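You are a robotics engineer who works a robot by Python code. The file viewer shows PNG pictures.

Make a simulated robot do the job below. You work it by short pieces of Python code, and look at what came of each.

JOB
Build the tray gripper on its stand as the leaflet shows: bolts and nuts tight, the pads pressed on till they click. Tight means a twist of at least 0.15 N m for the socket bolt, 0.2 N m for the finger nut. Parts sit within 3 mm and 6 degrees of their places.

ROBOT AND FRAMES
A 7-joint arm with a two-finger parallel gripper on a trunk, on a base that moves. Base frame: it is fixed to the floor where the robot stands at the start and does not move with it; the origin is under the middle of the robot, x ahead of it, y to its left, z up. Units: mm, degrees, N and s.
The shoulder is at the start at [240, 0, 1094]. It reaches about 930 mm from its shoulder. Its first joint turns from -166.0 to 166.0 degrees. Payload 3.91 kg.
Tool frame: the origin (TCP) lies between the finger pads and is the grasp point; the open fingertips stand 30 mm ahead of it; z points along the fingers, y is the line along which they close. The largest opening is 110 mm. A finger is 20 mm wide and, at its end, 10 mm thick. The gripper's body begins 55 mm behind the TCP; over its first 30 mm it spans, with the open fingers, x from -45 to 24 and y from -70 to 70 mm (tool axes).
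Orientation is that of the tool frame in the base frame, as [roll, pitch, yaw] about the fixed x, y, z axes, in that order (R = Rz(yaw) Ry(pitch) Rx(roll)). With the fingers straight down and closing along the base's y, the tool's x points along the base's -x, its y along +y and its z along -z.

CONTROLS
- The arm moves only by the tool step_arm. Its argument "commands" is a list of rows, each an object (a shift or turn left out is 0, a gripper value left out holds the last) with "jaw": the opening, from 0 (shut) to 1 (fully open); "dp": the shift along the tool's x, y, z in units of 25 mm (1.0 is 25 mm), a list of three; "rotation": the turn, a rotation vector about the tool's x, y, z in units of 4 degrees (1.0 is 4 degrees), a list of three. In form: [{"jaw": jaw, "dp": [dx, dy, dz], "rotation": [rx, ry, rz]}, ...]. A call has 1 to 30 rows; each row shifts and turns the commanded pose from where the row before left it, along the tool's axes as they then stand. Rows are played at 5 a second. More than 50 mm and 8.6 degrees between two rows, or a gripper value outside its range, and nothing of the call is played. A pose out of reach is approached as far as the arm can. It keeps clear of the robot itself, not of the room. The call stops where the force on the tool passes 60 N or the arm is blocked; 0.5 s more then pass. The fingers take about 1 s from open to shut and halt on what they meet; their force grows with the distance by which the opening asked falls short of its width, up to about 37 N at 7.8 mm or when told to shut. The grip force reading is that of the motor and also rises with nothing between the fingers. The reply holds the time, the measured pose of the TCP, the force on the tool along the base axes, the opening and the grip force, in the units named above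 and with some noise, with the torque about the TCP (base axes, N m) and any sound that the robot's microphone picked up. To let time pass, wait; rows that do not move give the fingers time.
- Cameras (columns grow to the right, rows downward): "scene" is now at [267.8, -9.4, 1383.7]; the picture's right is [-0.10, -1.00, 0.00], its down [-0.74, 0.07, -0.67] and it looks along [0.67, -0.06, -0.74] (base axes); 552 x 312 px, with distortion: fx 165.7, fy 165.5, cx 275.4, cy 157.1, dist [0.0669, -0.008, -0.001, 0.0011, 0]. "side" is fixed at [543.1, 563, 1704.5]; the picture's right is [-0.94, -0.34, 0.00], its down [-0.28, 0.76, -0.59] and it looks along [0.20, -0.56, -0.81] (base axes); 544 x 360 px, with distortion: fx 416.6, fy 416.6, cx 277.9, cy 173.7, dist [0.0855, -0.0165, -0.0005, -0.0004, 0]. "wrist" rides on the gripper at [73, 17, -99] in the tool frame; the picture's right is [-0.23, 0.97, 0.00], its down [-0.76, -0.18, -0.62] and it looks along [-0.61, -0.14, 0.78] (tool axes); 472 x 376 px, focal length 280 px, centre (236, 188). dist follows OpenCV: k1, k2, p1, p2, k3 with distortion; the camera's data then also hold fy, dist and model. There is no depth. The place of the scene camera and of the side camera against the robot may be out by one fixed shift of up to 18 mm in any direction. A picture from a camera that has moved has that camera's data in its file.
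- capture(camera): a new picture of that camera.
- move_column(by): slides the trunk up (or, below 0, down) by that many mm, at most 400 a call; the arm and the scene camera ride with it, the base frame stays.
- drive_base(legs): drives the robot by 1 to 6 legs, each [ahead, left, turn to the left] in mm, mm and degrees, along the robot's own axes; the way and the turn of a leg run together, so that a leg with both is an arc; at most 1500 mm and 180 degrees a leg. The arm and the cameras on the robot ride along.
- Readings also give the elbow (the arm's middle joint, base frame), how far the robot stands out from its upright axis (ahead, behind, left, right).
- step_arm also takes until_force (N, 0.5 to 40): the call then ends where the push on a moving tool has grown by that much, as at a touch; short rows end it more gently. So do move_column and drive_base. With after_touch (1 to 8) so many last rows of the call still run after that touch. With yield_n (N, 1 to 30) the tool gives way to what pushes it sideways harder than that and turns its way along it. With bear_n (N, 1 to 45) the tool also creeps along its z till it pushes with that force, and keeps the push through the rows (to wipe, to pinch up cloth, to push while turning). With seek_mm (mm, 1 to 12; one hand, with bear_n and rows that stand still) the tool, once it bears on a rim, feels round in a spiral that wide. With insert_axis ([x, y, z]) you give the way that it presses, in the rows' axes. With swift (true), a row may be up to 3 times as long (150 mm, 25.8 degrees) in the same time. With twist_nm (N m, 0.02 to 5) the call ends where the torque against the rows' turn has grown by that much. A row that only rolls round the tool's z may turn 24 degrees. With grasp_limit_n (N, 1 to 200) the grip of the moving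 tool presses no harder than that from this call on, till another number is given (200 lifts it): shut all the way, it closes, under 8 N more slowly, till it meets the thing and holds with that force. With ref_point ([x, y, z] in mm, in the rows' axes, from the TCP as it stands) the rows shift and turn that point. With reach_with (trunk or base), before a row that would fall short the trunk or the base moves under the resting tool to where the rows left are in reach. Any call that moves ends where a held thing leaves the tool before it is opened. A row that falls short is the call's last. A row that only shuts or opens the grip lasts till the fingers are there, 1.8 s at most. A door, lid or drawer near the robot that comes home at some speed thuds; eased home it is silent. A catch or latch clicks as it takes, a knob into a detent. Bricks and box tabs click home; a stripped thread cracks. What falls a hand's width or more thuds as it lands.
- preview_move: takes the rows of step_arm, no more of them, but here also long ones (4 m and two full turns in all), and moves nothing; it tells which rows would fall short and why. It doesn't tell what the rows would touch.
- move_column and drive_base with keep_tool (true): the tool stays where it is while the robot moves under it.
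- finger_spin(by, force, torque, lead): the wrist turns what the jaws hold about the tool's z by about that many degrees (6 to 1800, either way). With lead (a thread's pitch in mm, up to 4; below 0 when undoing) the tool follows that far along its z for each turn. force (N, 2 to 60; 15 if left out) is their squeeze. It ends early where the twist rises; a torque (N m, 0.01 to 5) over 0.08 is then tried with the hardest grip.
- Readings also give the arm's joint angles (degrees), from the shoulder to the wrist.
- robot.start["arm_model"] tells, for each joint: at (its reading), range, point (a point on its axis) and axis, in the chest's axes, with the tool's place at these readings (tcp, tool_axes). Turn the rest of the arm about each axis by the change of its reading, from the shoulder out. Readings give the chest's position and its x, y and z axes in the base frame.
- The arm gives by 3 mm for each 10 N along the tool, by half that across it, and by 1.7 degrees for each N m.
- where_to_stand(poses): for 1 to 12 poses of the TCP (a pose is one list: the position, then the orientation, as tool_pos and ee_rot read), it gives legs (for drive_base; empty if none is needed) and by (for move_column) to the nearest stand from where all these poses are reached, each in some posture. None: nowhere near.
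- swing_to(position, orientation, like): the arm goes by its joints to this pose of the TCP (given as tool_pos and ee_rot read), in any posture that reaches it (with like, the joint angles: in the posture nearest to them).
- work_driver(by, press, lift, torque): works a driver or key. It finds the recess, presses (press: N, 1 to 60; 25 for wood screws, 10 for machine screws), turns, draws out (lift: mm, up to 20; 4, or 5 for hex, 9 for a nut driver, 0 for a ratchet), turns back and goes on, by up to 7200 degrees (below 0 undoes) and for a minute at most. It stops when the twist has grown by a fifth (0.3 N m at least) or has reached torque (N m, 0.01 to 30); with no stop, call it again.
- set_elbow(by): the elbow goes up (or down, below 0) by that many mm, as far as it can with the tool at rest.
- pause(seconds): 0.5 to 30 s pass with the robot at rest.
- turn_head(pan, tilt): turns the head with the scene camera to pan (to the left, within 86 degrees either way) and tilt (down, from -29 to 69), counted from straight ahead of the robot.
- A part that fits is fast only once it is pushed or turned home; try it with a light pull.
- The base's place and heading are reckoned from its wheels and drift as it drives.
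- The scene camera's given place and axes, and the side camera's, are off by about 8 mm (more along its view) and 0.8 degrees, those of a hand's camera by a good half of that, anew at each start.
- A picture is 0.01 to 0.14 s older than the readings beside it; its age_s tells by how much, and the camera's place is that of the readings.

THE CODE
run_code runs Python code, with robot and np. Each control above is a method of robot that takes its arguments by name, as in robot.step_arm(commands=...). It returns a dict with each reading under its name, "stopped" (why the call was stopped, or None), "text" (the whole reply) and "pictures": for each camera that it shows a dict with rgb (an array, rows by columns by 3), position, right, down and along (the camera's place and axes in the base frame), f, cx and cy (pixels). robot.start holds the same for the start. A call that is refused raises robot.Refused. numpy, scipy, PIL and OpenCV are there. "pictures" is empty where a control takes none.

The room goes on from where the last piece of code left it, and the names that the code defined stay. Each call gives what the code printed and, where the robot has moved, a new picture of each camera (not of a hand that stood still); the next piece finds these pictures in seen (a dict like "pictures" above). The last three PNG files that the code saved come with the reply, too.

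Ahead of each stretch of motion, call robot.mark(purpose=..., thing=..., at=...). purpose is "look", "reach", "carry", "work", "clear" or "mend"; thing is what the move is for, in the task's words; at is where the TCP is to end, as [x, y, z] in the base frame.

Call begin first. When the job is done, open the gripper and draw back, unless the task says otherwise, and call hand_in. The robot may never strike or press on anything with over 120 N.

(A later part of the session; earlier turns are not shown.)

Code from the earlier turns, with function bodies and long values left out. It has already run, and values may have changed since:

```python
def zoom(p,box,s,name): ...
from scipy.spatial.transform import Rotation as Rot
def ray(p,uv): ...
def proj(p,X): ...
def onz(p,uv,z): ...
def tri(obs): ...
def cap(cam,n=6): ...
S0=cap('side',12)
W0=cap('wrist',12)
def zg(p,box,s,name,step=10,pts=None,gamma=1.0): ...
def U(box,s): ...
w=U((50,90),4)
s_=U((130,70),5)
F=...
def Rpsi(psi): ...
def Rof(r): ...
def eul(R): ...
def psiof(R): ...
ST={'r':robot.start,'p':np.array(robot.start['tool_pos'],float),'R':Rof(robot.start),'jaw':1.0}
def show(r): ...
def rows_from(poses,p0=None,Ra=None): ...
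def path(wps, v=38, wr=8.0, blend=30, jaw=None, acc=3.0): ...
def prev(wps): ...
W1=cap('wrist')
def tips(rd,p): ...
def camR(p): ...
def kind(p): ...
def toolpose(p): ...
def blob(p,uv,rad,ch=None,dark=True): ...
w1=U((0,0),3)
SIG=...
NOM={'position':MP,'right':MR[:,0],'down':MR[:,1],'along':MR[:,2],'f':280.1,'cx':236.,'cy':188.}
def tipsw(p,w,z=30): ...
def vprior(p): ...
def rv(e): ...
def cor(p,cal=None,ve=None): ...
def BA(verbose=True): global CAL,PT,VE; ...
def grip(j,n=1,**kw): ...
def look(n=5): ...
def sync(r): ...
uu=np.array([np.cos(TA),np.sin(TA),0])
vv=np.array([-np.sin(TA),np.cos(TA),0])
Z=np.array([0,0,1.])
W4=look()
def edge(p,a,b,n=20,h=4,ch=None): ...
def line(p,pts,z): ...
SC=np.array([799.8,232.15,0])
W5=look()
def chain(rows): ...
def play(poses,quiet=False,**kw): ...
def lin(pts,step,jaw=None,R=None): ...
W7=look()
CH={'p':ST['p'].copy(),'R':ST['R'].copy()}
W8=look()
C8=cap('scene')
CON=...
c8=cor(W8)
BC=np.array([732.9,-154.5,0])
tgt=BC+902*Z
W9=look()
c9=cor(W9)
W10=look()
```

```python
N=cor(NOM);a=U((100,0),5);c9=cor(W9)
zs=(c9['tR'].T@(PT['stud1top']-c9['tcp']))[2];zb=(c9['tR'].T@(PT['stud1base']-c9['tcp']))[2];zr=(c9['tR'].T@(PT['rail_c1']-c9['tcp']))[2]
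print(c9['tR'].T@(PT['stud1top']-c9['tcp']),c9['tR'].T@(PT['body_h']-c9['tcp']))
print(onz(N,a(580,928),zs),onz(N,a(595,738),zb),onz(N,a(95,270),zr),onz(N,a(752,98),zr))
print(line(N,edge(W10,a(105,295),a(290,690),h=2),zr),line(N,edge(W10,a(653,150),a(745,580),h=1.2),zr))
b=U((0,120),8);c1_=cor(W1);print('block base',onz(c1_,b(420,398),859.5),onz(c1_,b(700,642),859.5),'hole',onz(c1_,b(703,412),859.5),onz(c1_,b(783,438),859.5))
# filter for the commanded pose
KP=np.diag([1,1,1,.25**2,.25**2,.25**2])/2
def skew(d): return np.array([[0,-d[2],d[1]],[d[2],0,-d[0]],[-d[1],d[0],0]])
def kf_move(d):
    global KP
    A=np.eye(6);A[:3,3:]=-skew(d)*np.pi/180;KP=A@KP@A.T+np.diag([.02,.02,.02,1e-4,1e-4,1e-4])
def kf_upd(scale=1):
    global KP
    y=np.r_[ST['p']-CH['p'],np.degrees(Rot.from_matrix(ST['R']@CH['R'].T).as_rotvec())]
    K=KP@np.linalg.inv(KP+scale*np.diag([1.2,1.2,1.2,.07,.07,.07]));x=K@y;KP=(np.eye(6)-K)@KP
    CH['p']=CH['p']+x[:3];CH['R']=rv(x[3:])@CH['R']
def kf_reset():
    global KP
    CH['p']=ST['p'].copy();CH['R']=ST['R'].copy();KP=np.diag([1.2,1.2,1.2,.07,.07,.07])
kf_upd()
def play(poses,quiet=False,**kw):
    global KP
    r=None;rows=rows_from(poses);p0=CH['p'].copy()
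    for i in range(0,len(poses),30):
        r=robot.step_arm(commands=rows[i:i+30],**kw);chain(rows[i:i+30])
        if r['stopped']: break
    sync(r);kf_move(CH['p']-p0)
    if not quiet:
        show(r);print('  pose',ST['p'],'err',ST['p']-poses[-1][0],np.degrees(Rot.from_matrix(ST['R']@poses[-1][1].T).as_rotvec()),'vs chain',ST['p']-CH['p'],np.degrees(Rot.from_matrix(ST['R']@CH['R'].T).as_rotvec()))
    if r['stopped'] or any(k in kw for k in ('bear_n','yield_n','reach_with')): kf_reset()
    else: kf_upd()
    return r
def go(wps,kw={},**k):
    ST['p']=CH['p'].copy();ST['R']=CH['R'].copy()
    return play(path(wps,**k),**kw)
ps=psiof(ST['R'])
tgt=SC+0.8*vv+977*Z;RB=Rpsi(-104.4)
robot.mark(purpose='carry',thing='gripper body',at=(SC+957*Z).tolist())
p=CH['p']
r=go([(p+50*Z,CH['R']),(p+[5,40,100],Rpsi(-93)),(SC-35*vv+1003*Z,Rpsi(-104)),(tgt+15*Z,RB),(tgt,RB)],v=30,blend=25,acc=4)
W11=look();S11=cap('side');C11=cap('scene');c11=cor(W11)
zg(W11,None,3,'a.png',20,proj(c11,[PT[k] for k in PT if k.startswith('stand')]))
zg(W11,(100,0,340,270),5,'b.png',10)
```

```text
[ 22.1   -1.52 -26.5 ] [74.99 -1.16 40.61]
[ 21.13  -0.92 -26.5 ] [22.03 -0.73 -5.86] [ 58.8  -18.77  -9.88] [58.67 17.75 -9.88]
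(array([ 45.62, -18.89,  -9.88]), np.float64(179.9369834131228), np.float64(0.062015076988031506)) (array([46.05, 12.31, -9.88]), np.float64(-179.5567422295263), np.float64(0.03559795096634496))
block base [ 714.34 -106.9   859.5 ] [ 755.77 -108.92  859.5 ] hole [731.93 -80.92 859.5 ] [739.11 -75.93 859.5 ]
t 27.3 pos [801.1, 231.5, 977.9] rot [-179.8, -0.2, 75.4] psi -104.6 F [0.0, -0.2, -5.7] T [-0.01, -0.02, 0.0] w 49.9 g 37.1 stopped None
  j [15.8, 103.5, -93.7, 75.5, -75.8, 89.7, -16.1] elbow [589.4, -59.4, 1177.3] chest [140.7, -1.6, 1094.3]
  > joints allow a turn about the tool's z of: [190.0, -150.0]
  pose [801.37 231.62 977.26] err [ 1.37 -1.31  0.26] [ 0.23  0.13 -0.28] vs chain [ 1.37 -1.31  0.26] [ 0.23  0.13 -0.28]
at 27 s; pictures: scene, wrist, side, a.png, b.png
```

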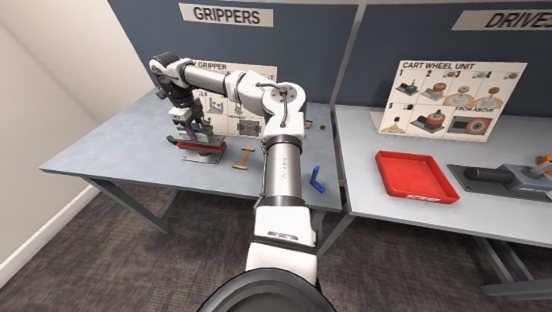

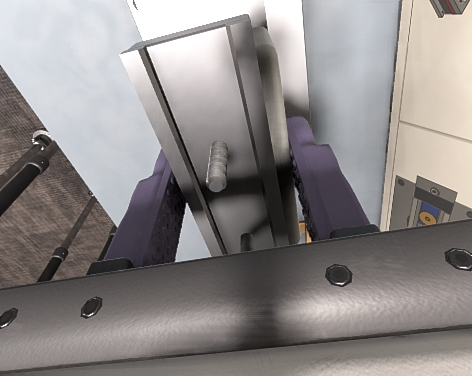

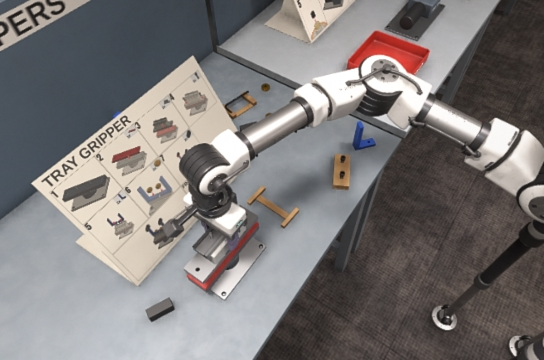

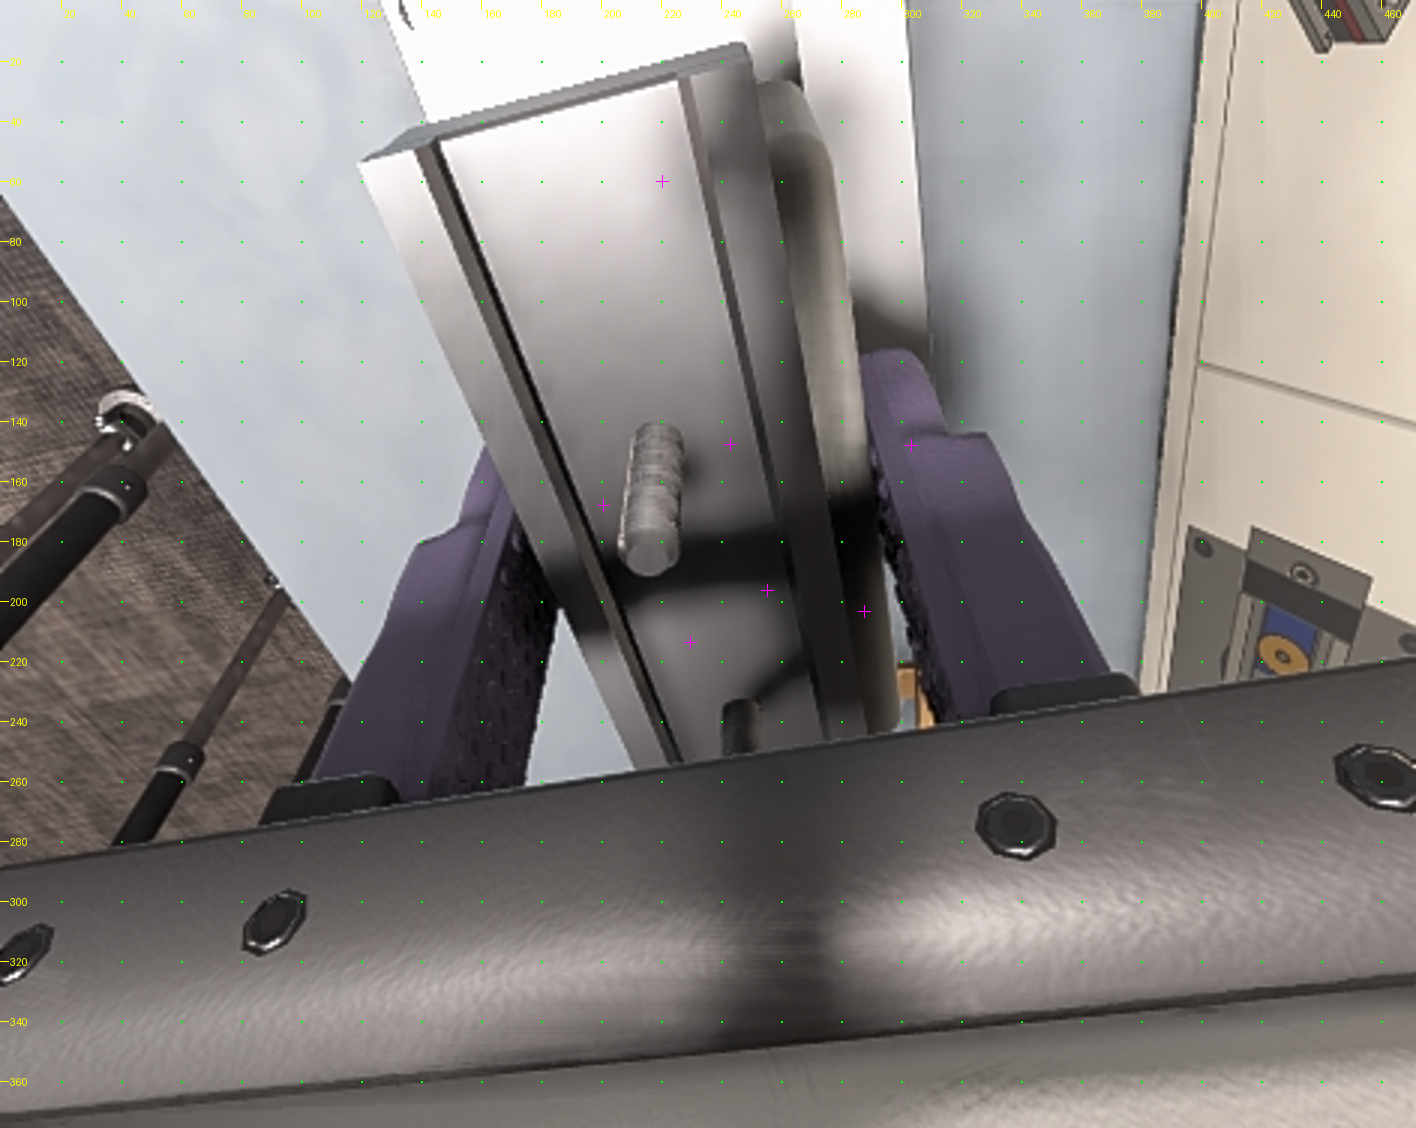

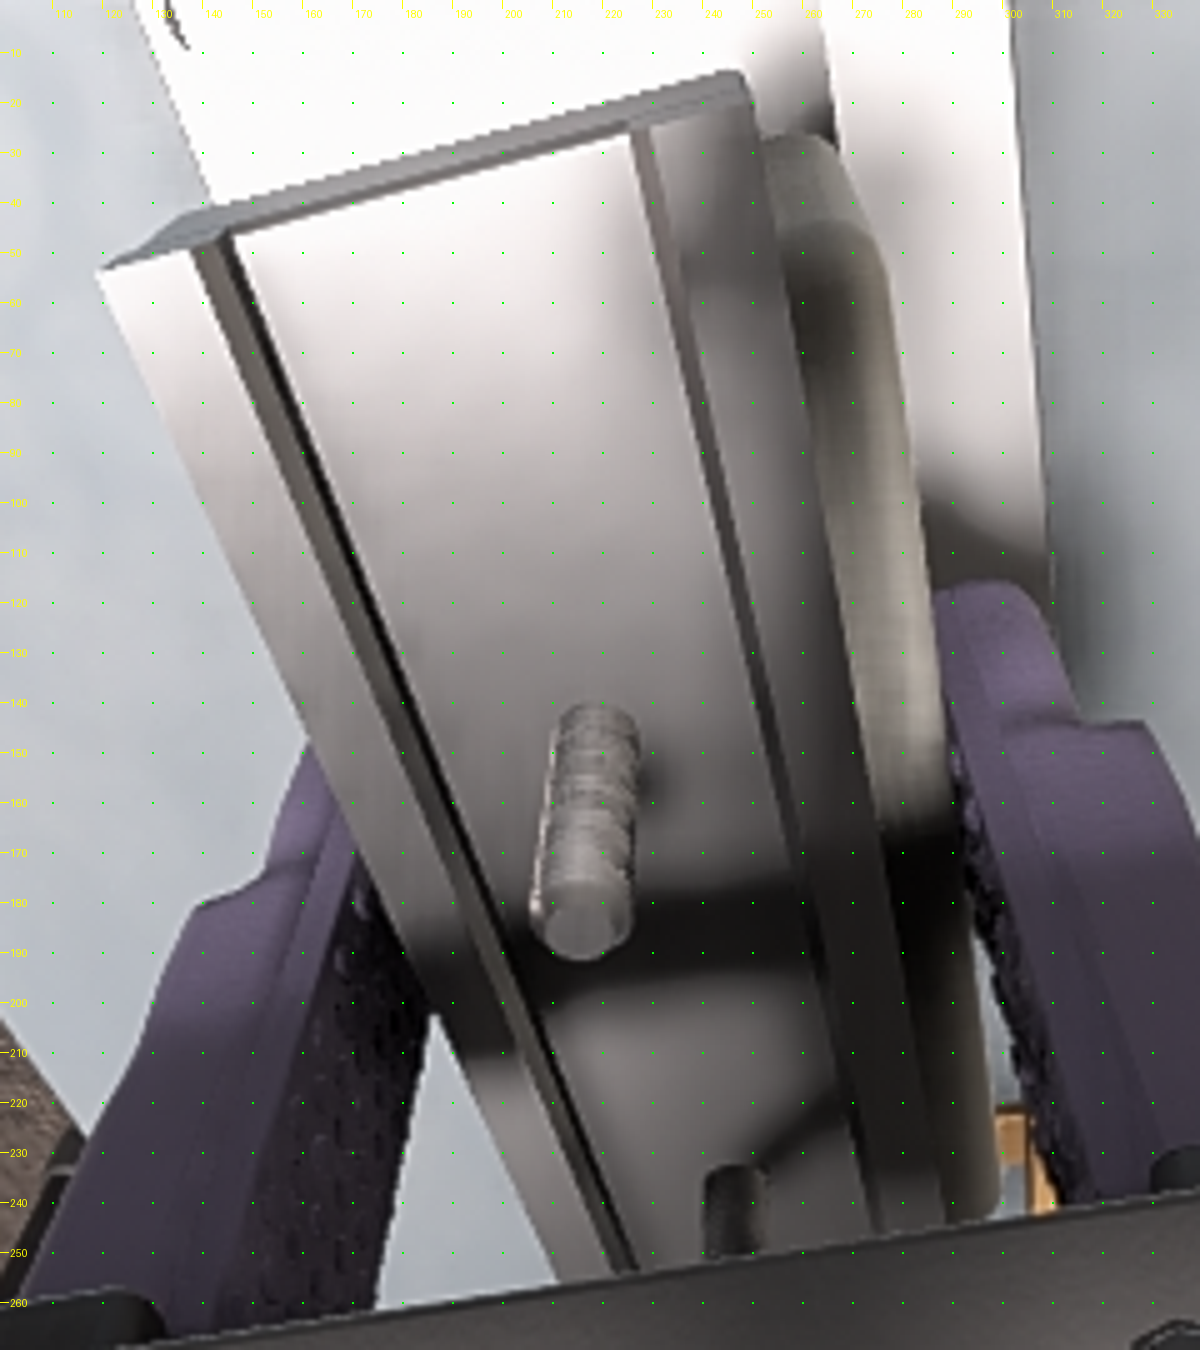

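```python
zg(W7,(392,150,472,250),10,'a.png',10);zg(W11,(372,150,472,250),10,'b.png',10);zg(W5,(392,150,472,250),10,'c.png',10)
print(r['text'])
```

```text
t: 27.3
tool_pos: [801.1, 231.5, 977.9]
ee_rot: [-179.8, -0.2, 75.4]
contact_force: [0.0, -0.2, -5.7]
ft_torque: [-0.01, -0.02, 0.0]
width: 49.9
grip_force: 37.1
joint angles: [15.8, 103.5, -93.7, 75.5, -75.8, 89.7, -16.1]
elbow: [589.4, -59.4, 1177.3]
joints allow a turn about the tool's z of: [190.0, -150.0]
trunk travel left (down, up): [-609.0, 73.0]
robot x, y, heading: [1.3, 0.6, -0.1]
stands out: [861.0, 340.0, 340.0, 340.0]
chest position: [140.7, -1.6, 1094.3]
chest axes: [[1.0, 0.0, -0.0006], [0.0, 1.0, -0.0002], [0.0006, 0.0002, 1.0]]
head pan, tilt: [-5.5, 47.7]
at 27 s; pictures: a.png, b.png, c.png
```

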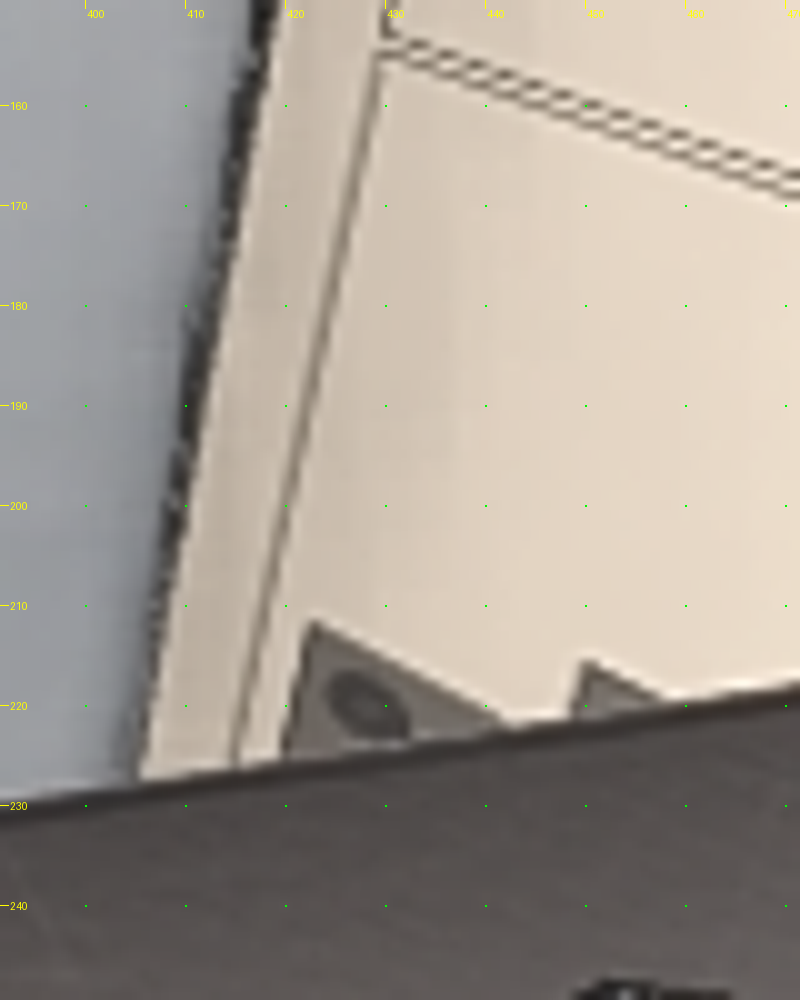

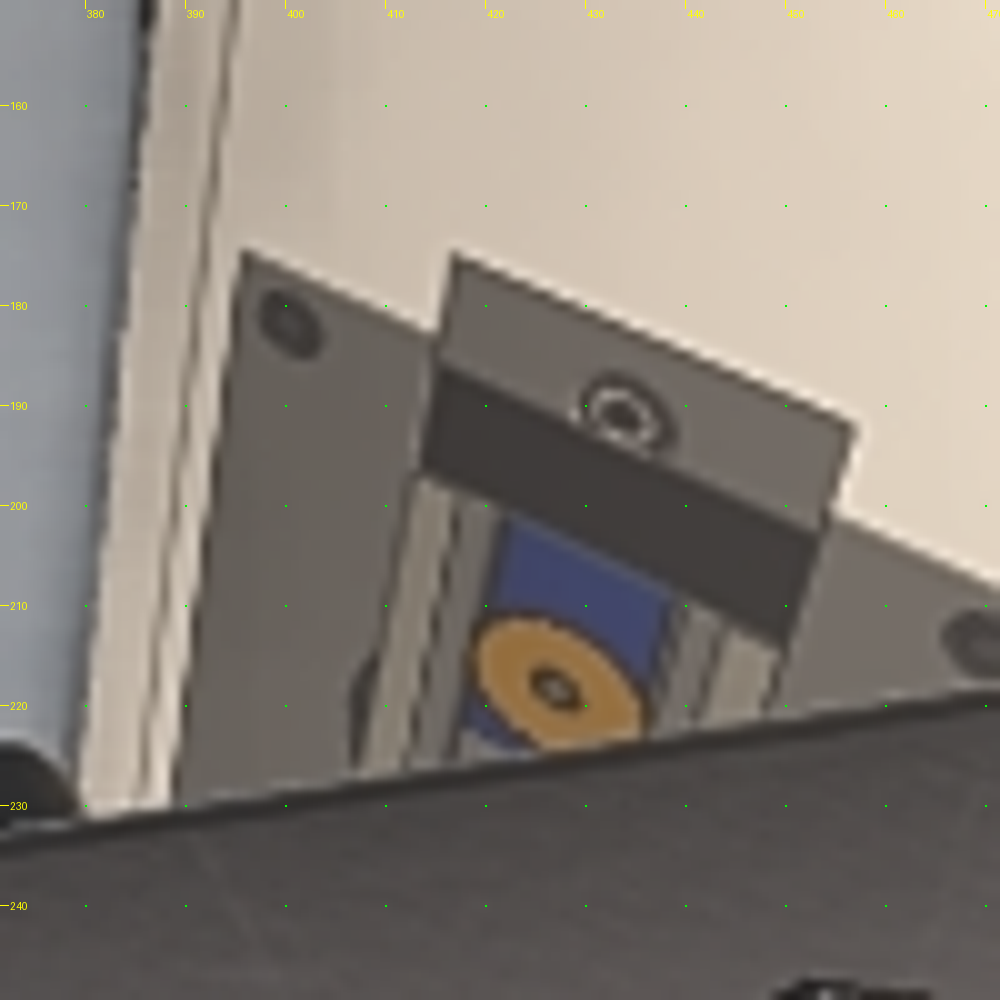

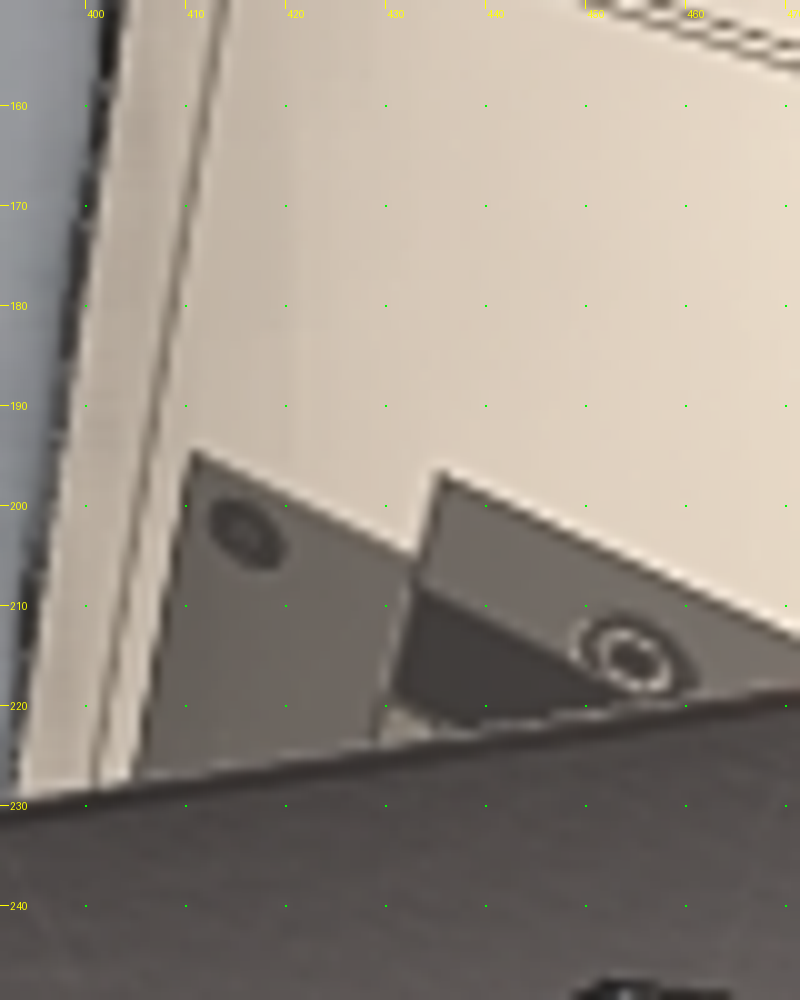

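```python
a=U((392,150),10);b=U((372,150),10);d=U((150,60),6)
F['lf1']=[(W7,a(313,618)),(W11,b(243,248)),(W5,a(193,449)),(W4,w1(1348,546)),(W1,w1(1005,642))]
F['lf2']=[(W7,a(369,707)),(W11,b(291,324)),(W5,a(246,534)),(W4,w1(1363,569)),(W1,w1(990,662))]
F['lf3']=[(W7,a(585,659)),(W11,b(455,251)),(W5,a(439,469))]
F['lf4']=[(W7,a(381,42)),(W11,w1(1196,362)),(W5,w1(1251,414)),(W4,w1(1383,372))]
for k in ['lf1','lf2','lf3','lf4']: SIG[k]=.4
F['stand_pinL_top']=[(W4,w1(897,206)),(W7,d(419,312))]
F['stand_pinR_top']=[(W7,d(597,937)),(W0,w(1276,476))]
SIG['stand_pinR_top']=.6
CON+=[(('stand_pinL_top','stand_pinR_top','stand_pinL_base','stand_pinR_base'),lambda a,b,c,d:np.r_[a[2]-b[2],(a-c)[:2],(b-d)[:2]]/0.1)]
BA(['stand','lf'])
for W in (W7,W11): c_=cor(W);print(c_['tcp'],eul(c_['tR']),c_['tR'].T@((PT['stand_pinL_top']+PT['stand_pinR_top'])/2-c_['tcp']))
for W,e in ((W7,((320,3),(323,120))),(W11,((303,5),(309,110))),(W5,((310,3),(315,120))),(W4,((372,3),(363,140)))): 
    m,an,sd=line(cor(W),edge(W,*e),853.5);print(m@uu,an,sd)
print(ST['p'])
```

```text
{'wrist': array([ 0.45, -2.54,  6.59, -0.33,  0.1 ,  0.07]), 'side': array([-5.05, -1.89, -8.46,  0.17, -0.5 ,  0.05]), 'scene': array([-0.69,  2.45, 11.51, -0.12,  0.77, -0.34])} 30.069587328447376 [0.38 0.38 0.49 0.13 0.11 0.12]
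 view [-0.67 -0.41  0.22 -0.08  0.04  0.05] [-0.61 -0.48  0.36 -0.07  0.05  0.05]
 view [ 0.17 -0.1   0.83 -0.02 -0.05  0.08] [ 0.35 -0.09  0.89 -0.02 -0.07  0.06]
 view [-0.41 -0.05  0.57  0.04  0.05  0.05] [-0.27 -0.12  0.64  0.01  0.02  0.08]
 view [-0.35  0.11  0.42 -0.05  0.01  0.11] [-0.3   0.05  0.44 -0.04 -0.01  0.07]
stand_hR [780.5 158.5 898.1] [0.1, 0.2, 0.1, 0.0]
stand_hL [818.3 305.8 898.1] [0.0, 0.1]
stand_pinR_base [791.9 203.2 898.1] [0.1, 0.3, 0.1]
stand_footR [738.4 179.8 856.6] [0.2, 0.3, 0.6, 0.3]
stand_c1 [753.2 151.1 898. ] [0.7, 0.5, 0.3, 0.2]
stand_c2 [801.  139.2 898.1] [0.2, 0.3, 0.0, 0.0]
stand_pinL_base [806.9 261.1 898.1] [0.2, 0.7, 0.2]
stand_footBR [828.5 153.6 852.2] [0.2, 0.7]
lf1 [894.2  95.5 863. ] [0.3, 0.1, 0.1, 0.4, 0.1]
lf2 [895.6  88.7 867.3] [0.1, 0.1, 0.2, 0.1, 0.2]
lf3 [905.5 102.  878.5] [0.1, 0.1, 0.2]
lf4 [904.6 148.6 860.7] [0.4, 0.1, 0.4, 0.3]
stand_pinL_top [806.9 261.1 915.6] [0.1, 0.1]
stand_pinR_top [791.9 203.2 915.6] [0.2, 0.5]
[800.18 235.45 929.94] [179.69656312457406, -0.07017384857572204, 75.34573297006555] [-3.42 -0.   14.35]
[801.23 231.68 977.18] [-179.78278661976037, -0.20562390395217128, 75.29470109990777] [-0.24 -1.66 61.59]
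771.3458698417328 -104.45227482897965 0.09610394225305126
771.7366558716005 -104.2956792161115 0.3048393956710173
771.124943390737 -104.46960411851815 0.1454061674924718
771.8663843513162 -104.24073239057851 0.20263965200728254
[801.37 231.62 977.26]
at 27 s; pictures: none, as the robot has not moved
```

```python
SC=np.array([799.4,232.15,0])
sync(r);p=ST['p']+0.9*vv-1.0*uu
r=play(lin([p-5*Z,p-24*Z],2.0,R=Rpsi(-104.5)),until_force=9)
W12=look();S12=cap('side');C12=cap('scene')
zg(S12,(170,190,290,310),8,'b.png');zg(C12,(160,110,250,180),10,'c.png')
```

```text
t 30.7 pos [799.6, 232.2, 959.2] rot [-179.9, 0.2, 75.7] psi -104.3 F [-0.5, -1.4, -4.5] T [-0.09, 0.05, 0.01] w 49.9 g 37.2 stopped stopped in row 13: the force on the tool changed by as much as was asked; the commanded pose now lies on the row's line, as far along as the tool got
  j [15.7, 102.3, -94.9, 76.3, -77.0, 88.4, -15.8] elbow [591.2, -63.0, 1167.7] chest [140.5, -1.7, 1094.3]
  > joints allow a turn about the tool's z of: [200.0, -150.0]
  > stopped in row 13: the force on the tool changed by as much as was asked; the commanded pose now lies on the row's line, as far along as the tool got
  pose [799.55 232.47 959.36] err [-1.08 -0.26  6.1 ] [-0.23  0.14  0.14] vs chain [-0.7  -1.02  6.02] [-0.06  0.22 -0.02]
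at 31 s; pictures: scene, wrist, side, b.png, c.png
```

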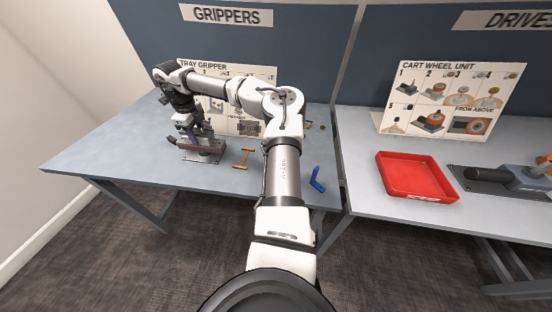

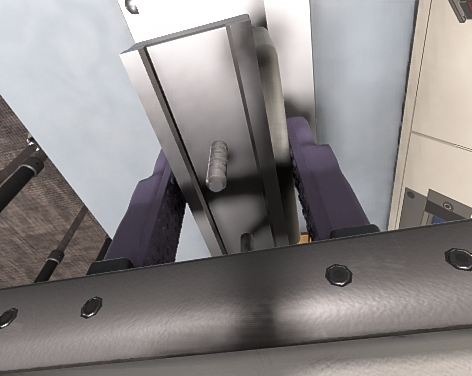

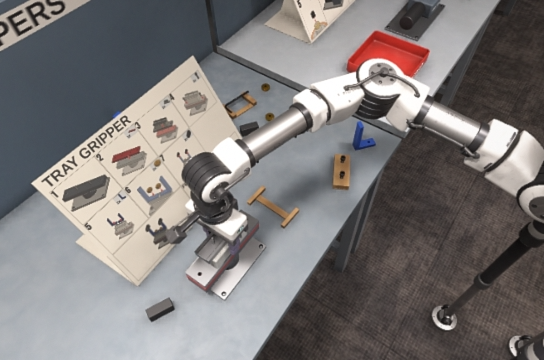

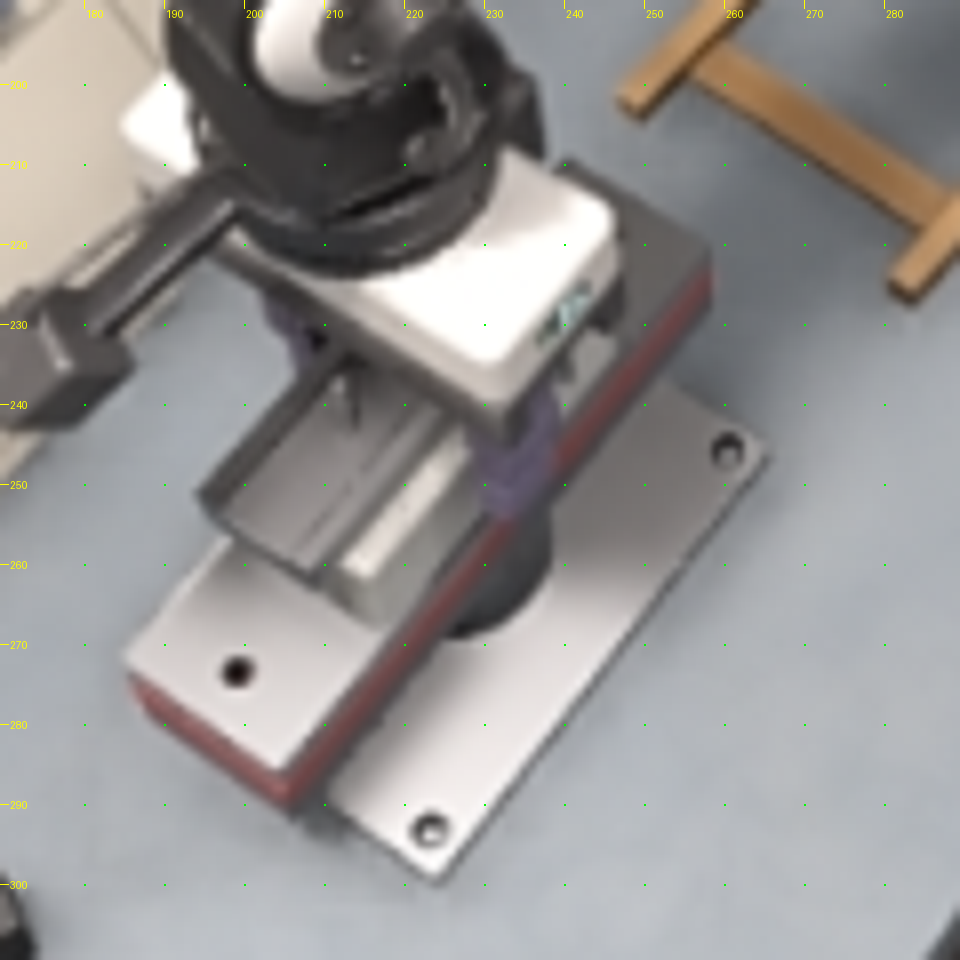

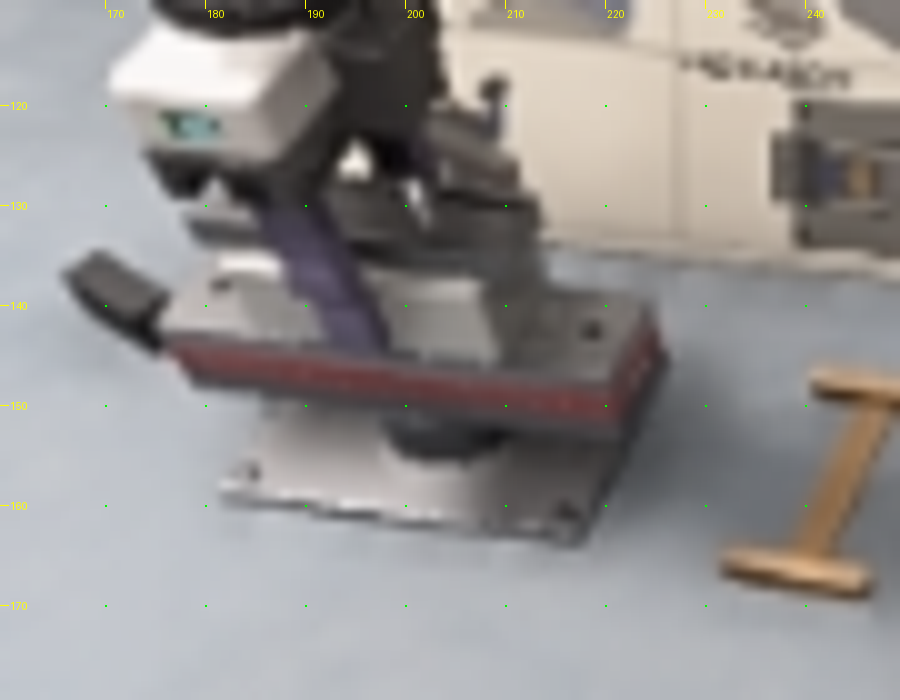

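```python
N=cor(NOM)
def onpl(p,uv,n,d):
    o,v=ray(p,uv);n=np.array(n,float);return o+v*(d-o@n)/(v@n)
for q in [(895,347),(915,343),(950,340),(970,352),(985,380),(1000,422),(1043,422),(1085,500),(1120,555),(1190,660),(1060,700)]: print(q,onpl(N,w1(*q),[1,0,0],10)-[0,32.1,0])
for q in [(502,433),(470,438),(445,457),(415,532),(372,552),(345,610),(320,655),(252,790)]: print(q,onpl(N,w1(*q),[1,0,0],10)+[0,32.1,0])
c8=cor(W8)
print([onz(c8,w1(*q),883)-PT['bolt2'] for q in [(180,228),(242,242),(203,205),(222,264)]])
zg(W8,(45,50,105,100),18,'a.png',5,proj(c8,[PT['bolt2']-k*Z for k in (0,8,18.3)]))
zg(S0,(215,75,275,125),18,'b.png',5)
zg(C8,(275,105,335,200),11,'c.png',5)
```

```text
(895, 347) [10.    0.42 30.25]
(915, 343) [10.    3.48 30.17]
(950, 340) [10.    8.5  28.71]
(970, 352) [10.   10.26 23.58]
(985, 380) [10.   10.16 14.57]
(1000, 422) [10.    9.17  3.15]
(1043, 422) [10.   13.96  1.21]
(1085, 500) [ 10.    13.28 -15.92]
(1120, 555) [ 10.    13.37 -25.78]
(1190, 660) [ 10.    13.74 -40.72]
(1060, 700) [ 10.     2.05 -42.97]
(502, 433) [10.   -0.08 29.22]
(470, 438) [10.   -5.88 29.85]
(445, 457) [10.   -9.1  25.03]
(415, 532) [10.   -8.31  4.33]
(372, 552) [ 10.   -14.01   1.32]
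(345, 610) [ 10.   -13.64 -11.04]
(320, 655) [ 10.  -14.  -19.2]
(252, 790) [ 10.   -13.97 -38.99]
[array([-5.82,  3.12, -0.13]), array([ 5.65, -3.23, -0.13]), array([ 2.17,  5.99, -0.13]), array([-1.71, -6.31, -0.13])]
at 31 s; pictures: a.png, b.png, c.png
```

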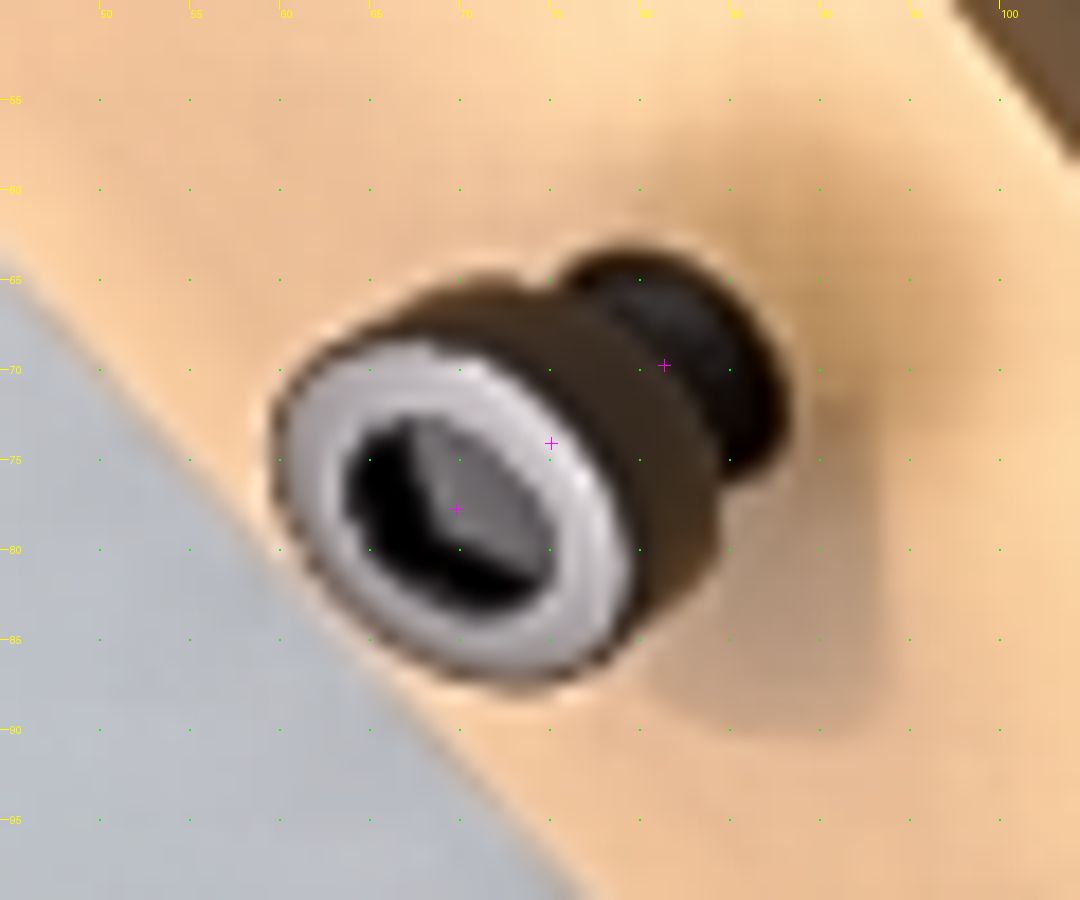

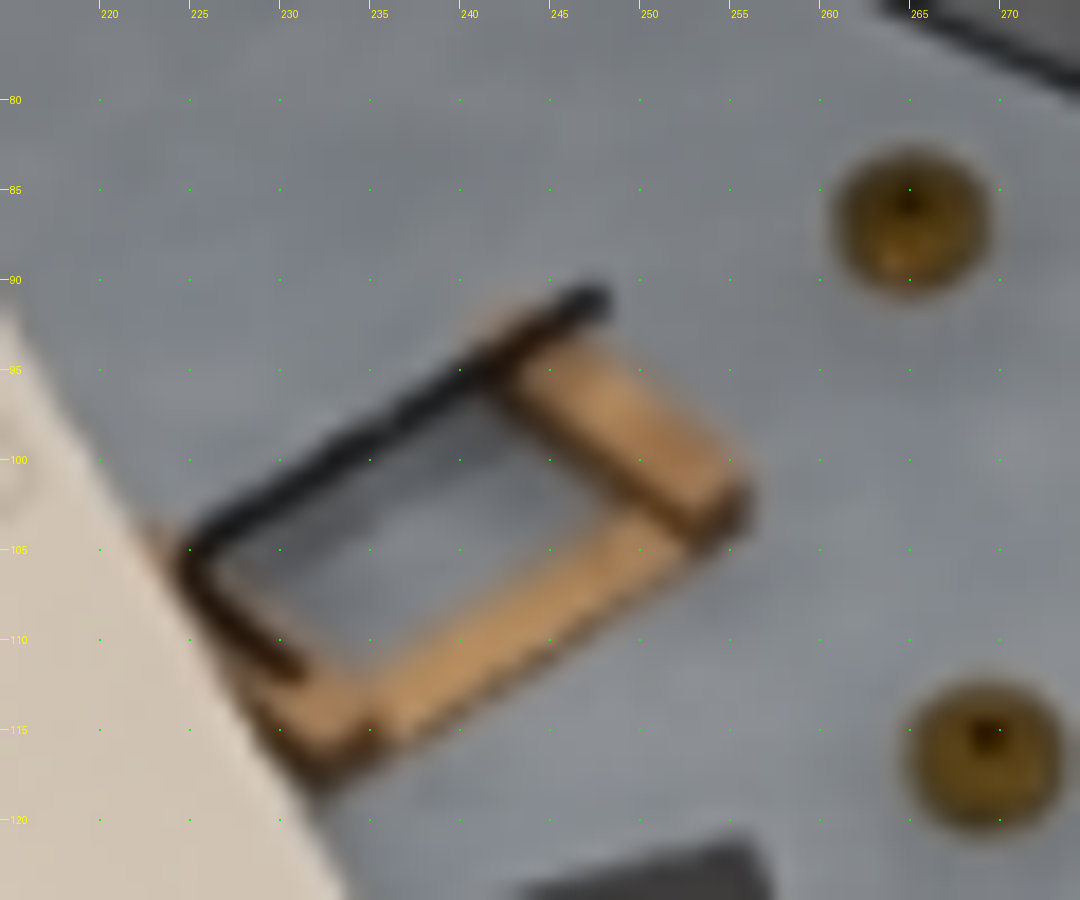

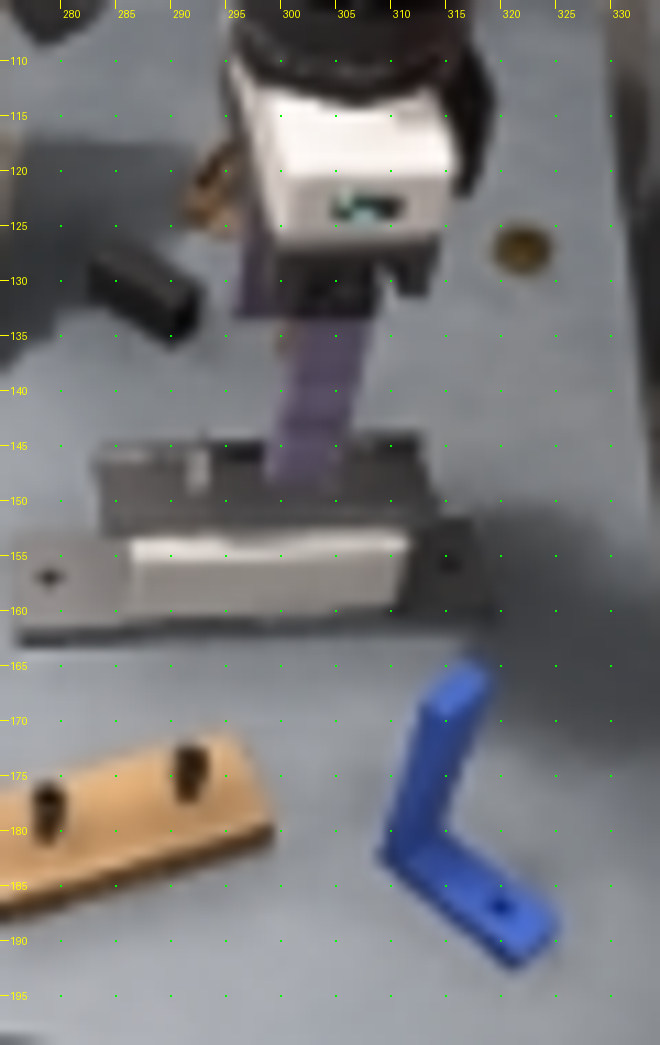

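```python
def go(wps,kw={},jaws=None,**k):
    ST['p']=CH['p'].copy();ST['R']=CH['R'].copy();ps=path(wps,**k)
    if jaws:
        for fr,j in jaws:
            for i in range(int(fr*len(ps)),len(ps)): ps[i]=(ps[i][0],ps[i][1],j)
    return play(ps,**kw)
RB=Rpsi(-104.4)
robot.mark(purpose='clear',thing='gripper body',at=(ST['p']+65*Z).tolist())
r=grip(0.6);kf_reset()
W13=look()
B1=PT['bolt1'].copy();tgt=B1+6*vv;tgt[2]=905
robot.mark(purpose='reach',thing='socket bolt',at=tgt.tolist())
p=CH['p']
r=go([(p+72*Z,RB),(p+72*Z-70*vv-30*uu,RB),(tgt+65*Z+10*vv,RB),(tgt+28*Z,RB)],v=36,blend=25,jaws=[(0.45,0.27)])
W14=look();S14=cap('side');C14=cap('scene');c14=cor(W14)
zg(W14,None,3,'a.png',20,proj(c14,[PT[k] for k in ['bolt1','bolt2','fing_top','fing_h','wood_c1','wood_c2','fing_b1','fing_b2']]))
zg(S14,(170,190,290,310),8,'b.png');zg(C14,(160,110,250,180),10,'c.png')
```

```text
t 32.1 pos [800.6, 234.6, 957.0] rot [-179.9, 0.2, 75.7] psi -104.3 F [-0.4, 0.2, -0.4] T [-0.01, 0.03, 0.01] w 65.9 g 0.1 stopped None
  j [15.5, 102.1, -95.0, 76.1, -77.1, 88.3, -15.8] elbow [588.5, -61.7, 1167.9] chest [140.3, -1.7, 1094.4]
  > mean force: [0.39, -0.08, -0.83]
  > joints allow a turn about the tool's z of: [200.0, -150.0]
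t 35.5 pos [618.0, -54.9, 932.4] rot [179.7, -0.1, 75.7] psi -104.3 F [0.3, 0.2, 0.3] T [0.0, -0.02, -0.01] w 29.9 g 0.0 stopped None
  j [72.8, 101.4, -88.4, 127.3, -80.2, 84.2, -21.6] elbow [380.4, -328.1, 1166.7] chest [140.2, -1.8, 1094.4]
  > joints allow a turn about the tool's z of: [190.0, -150.0]
  pose [618.15 -54.97 931.5 ] err [-0.74  1.87 -1.5 ] [ 0.01 -0.24  0.03] vs chain [-0.74  1.87 -1.5 ] [ 0.01 -0.24  0.03]
at 35 s; pictures: scene, wrist, side, a.png, b.png, c.png
```

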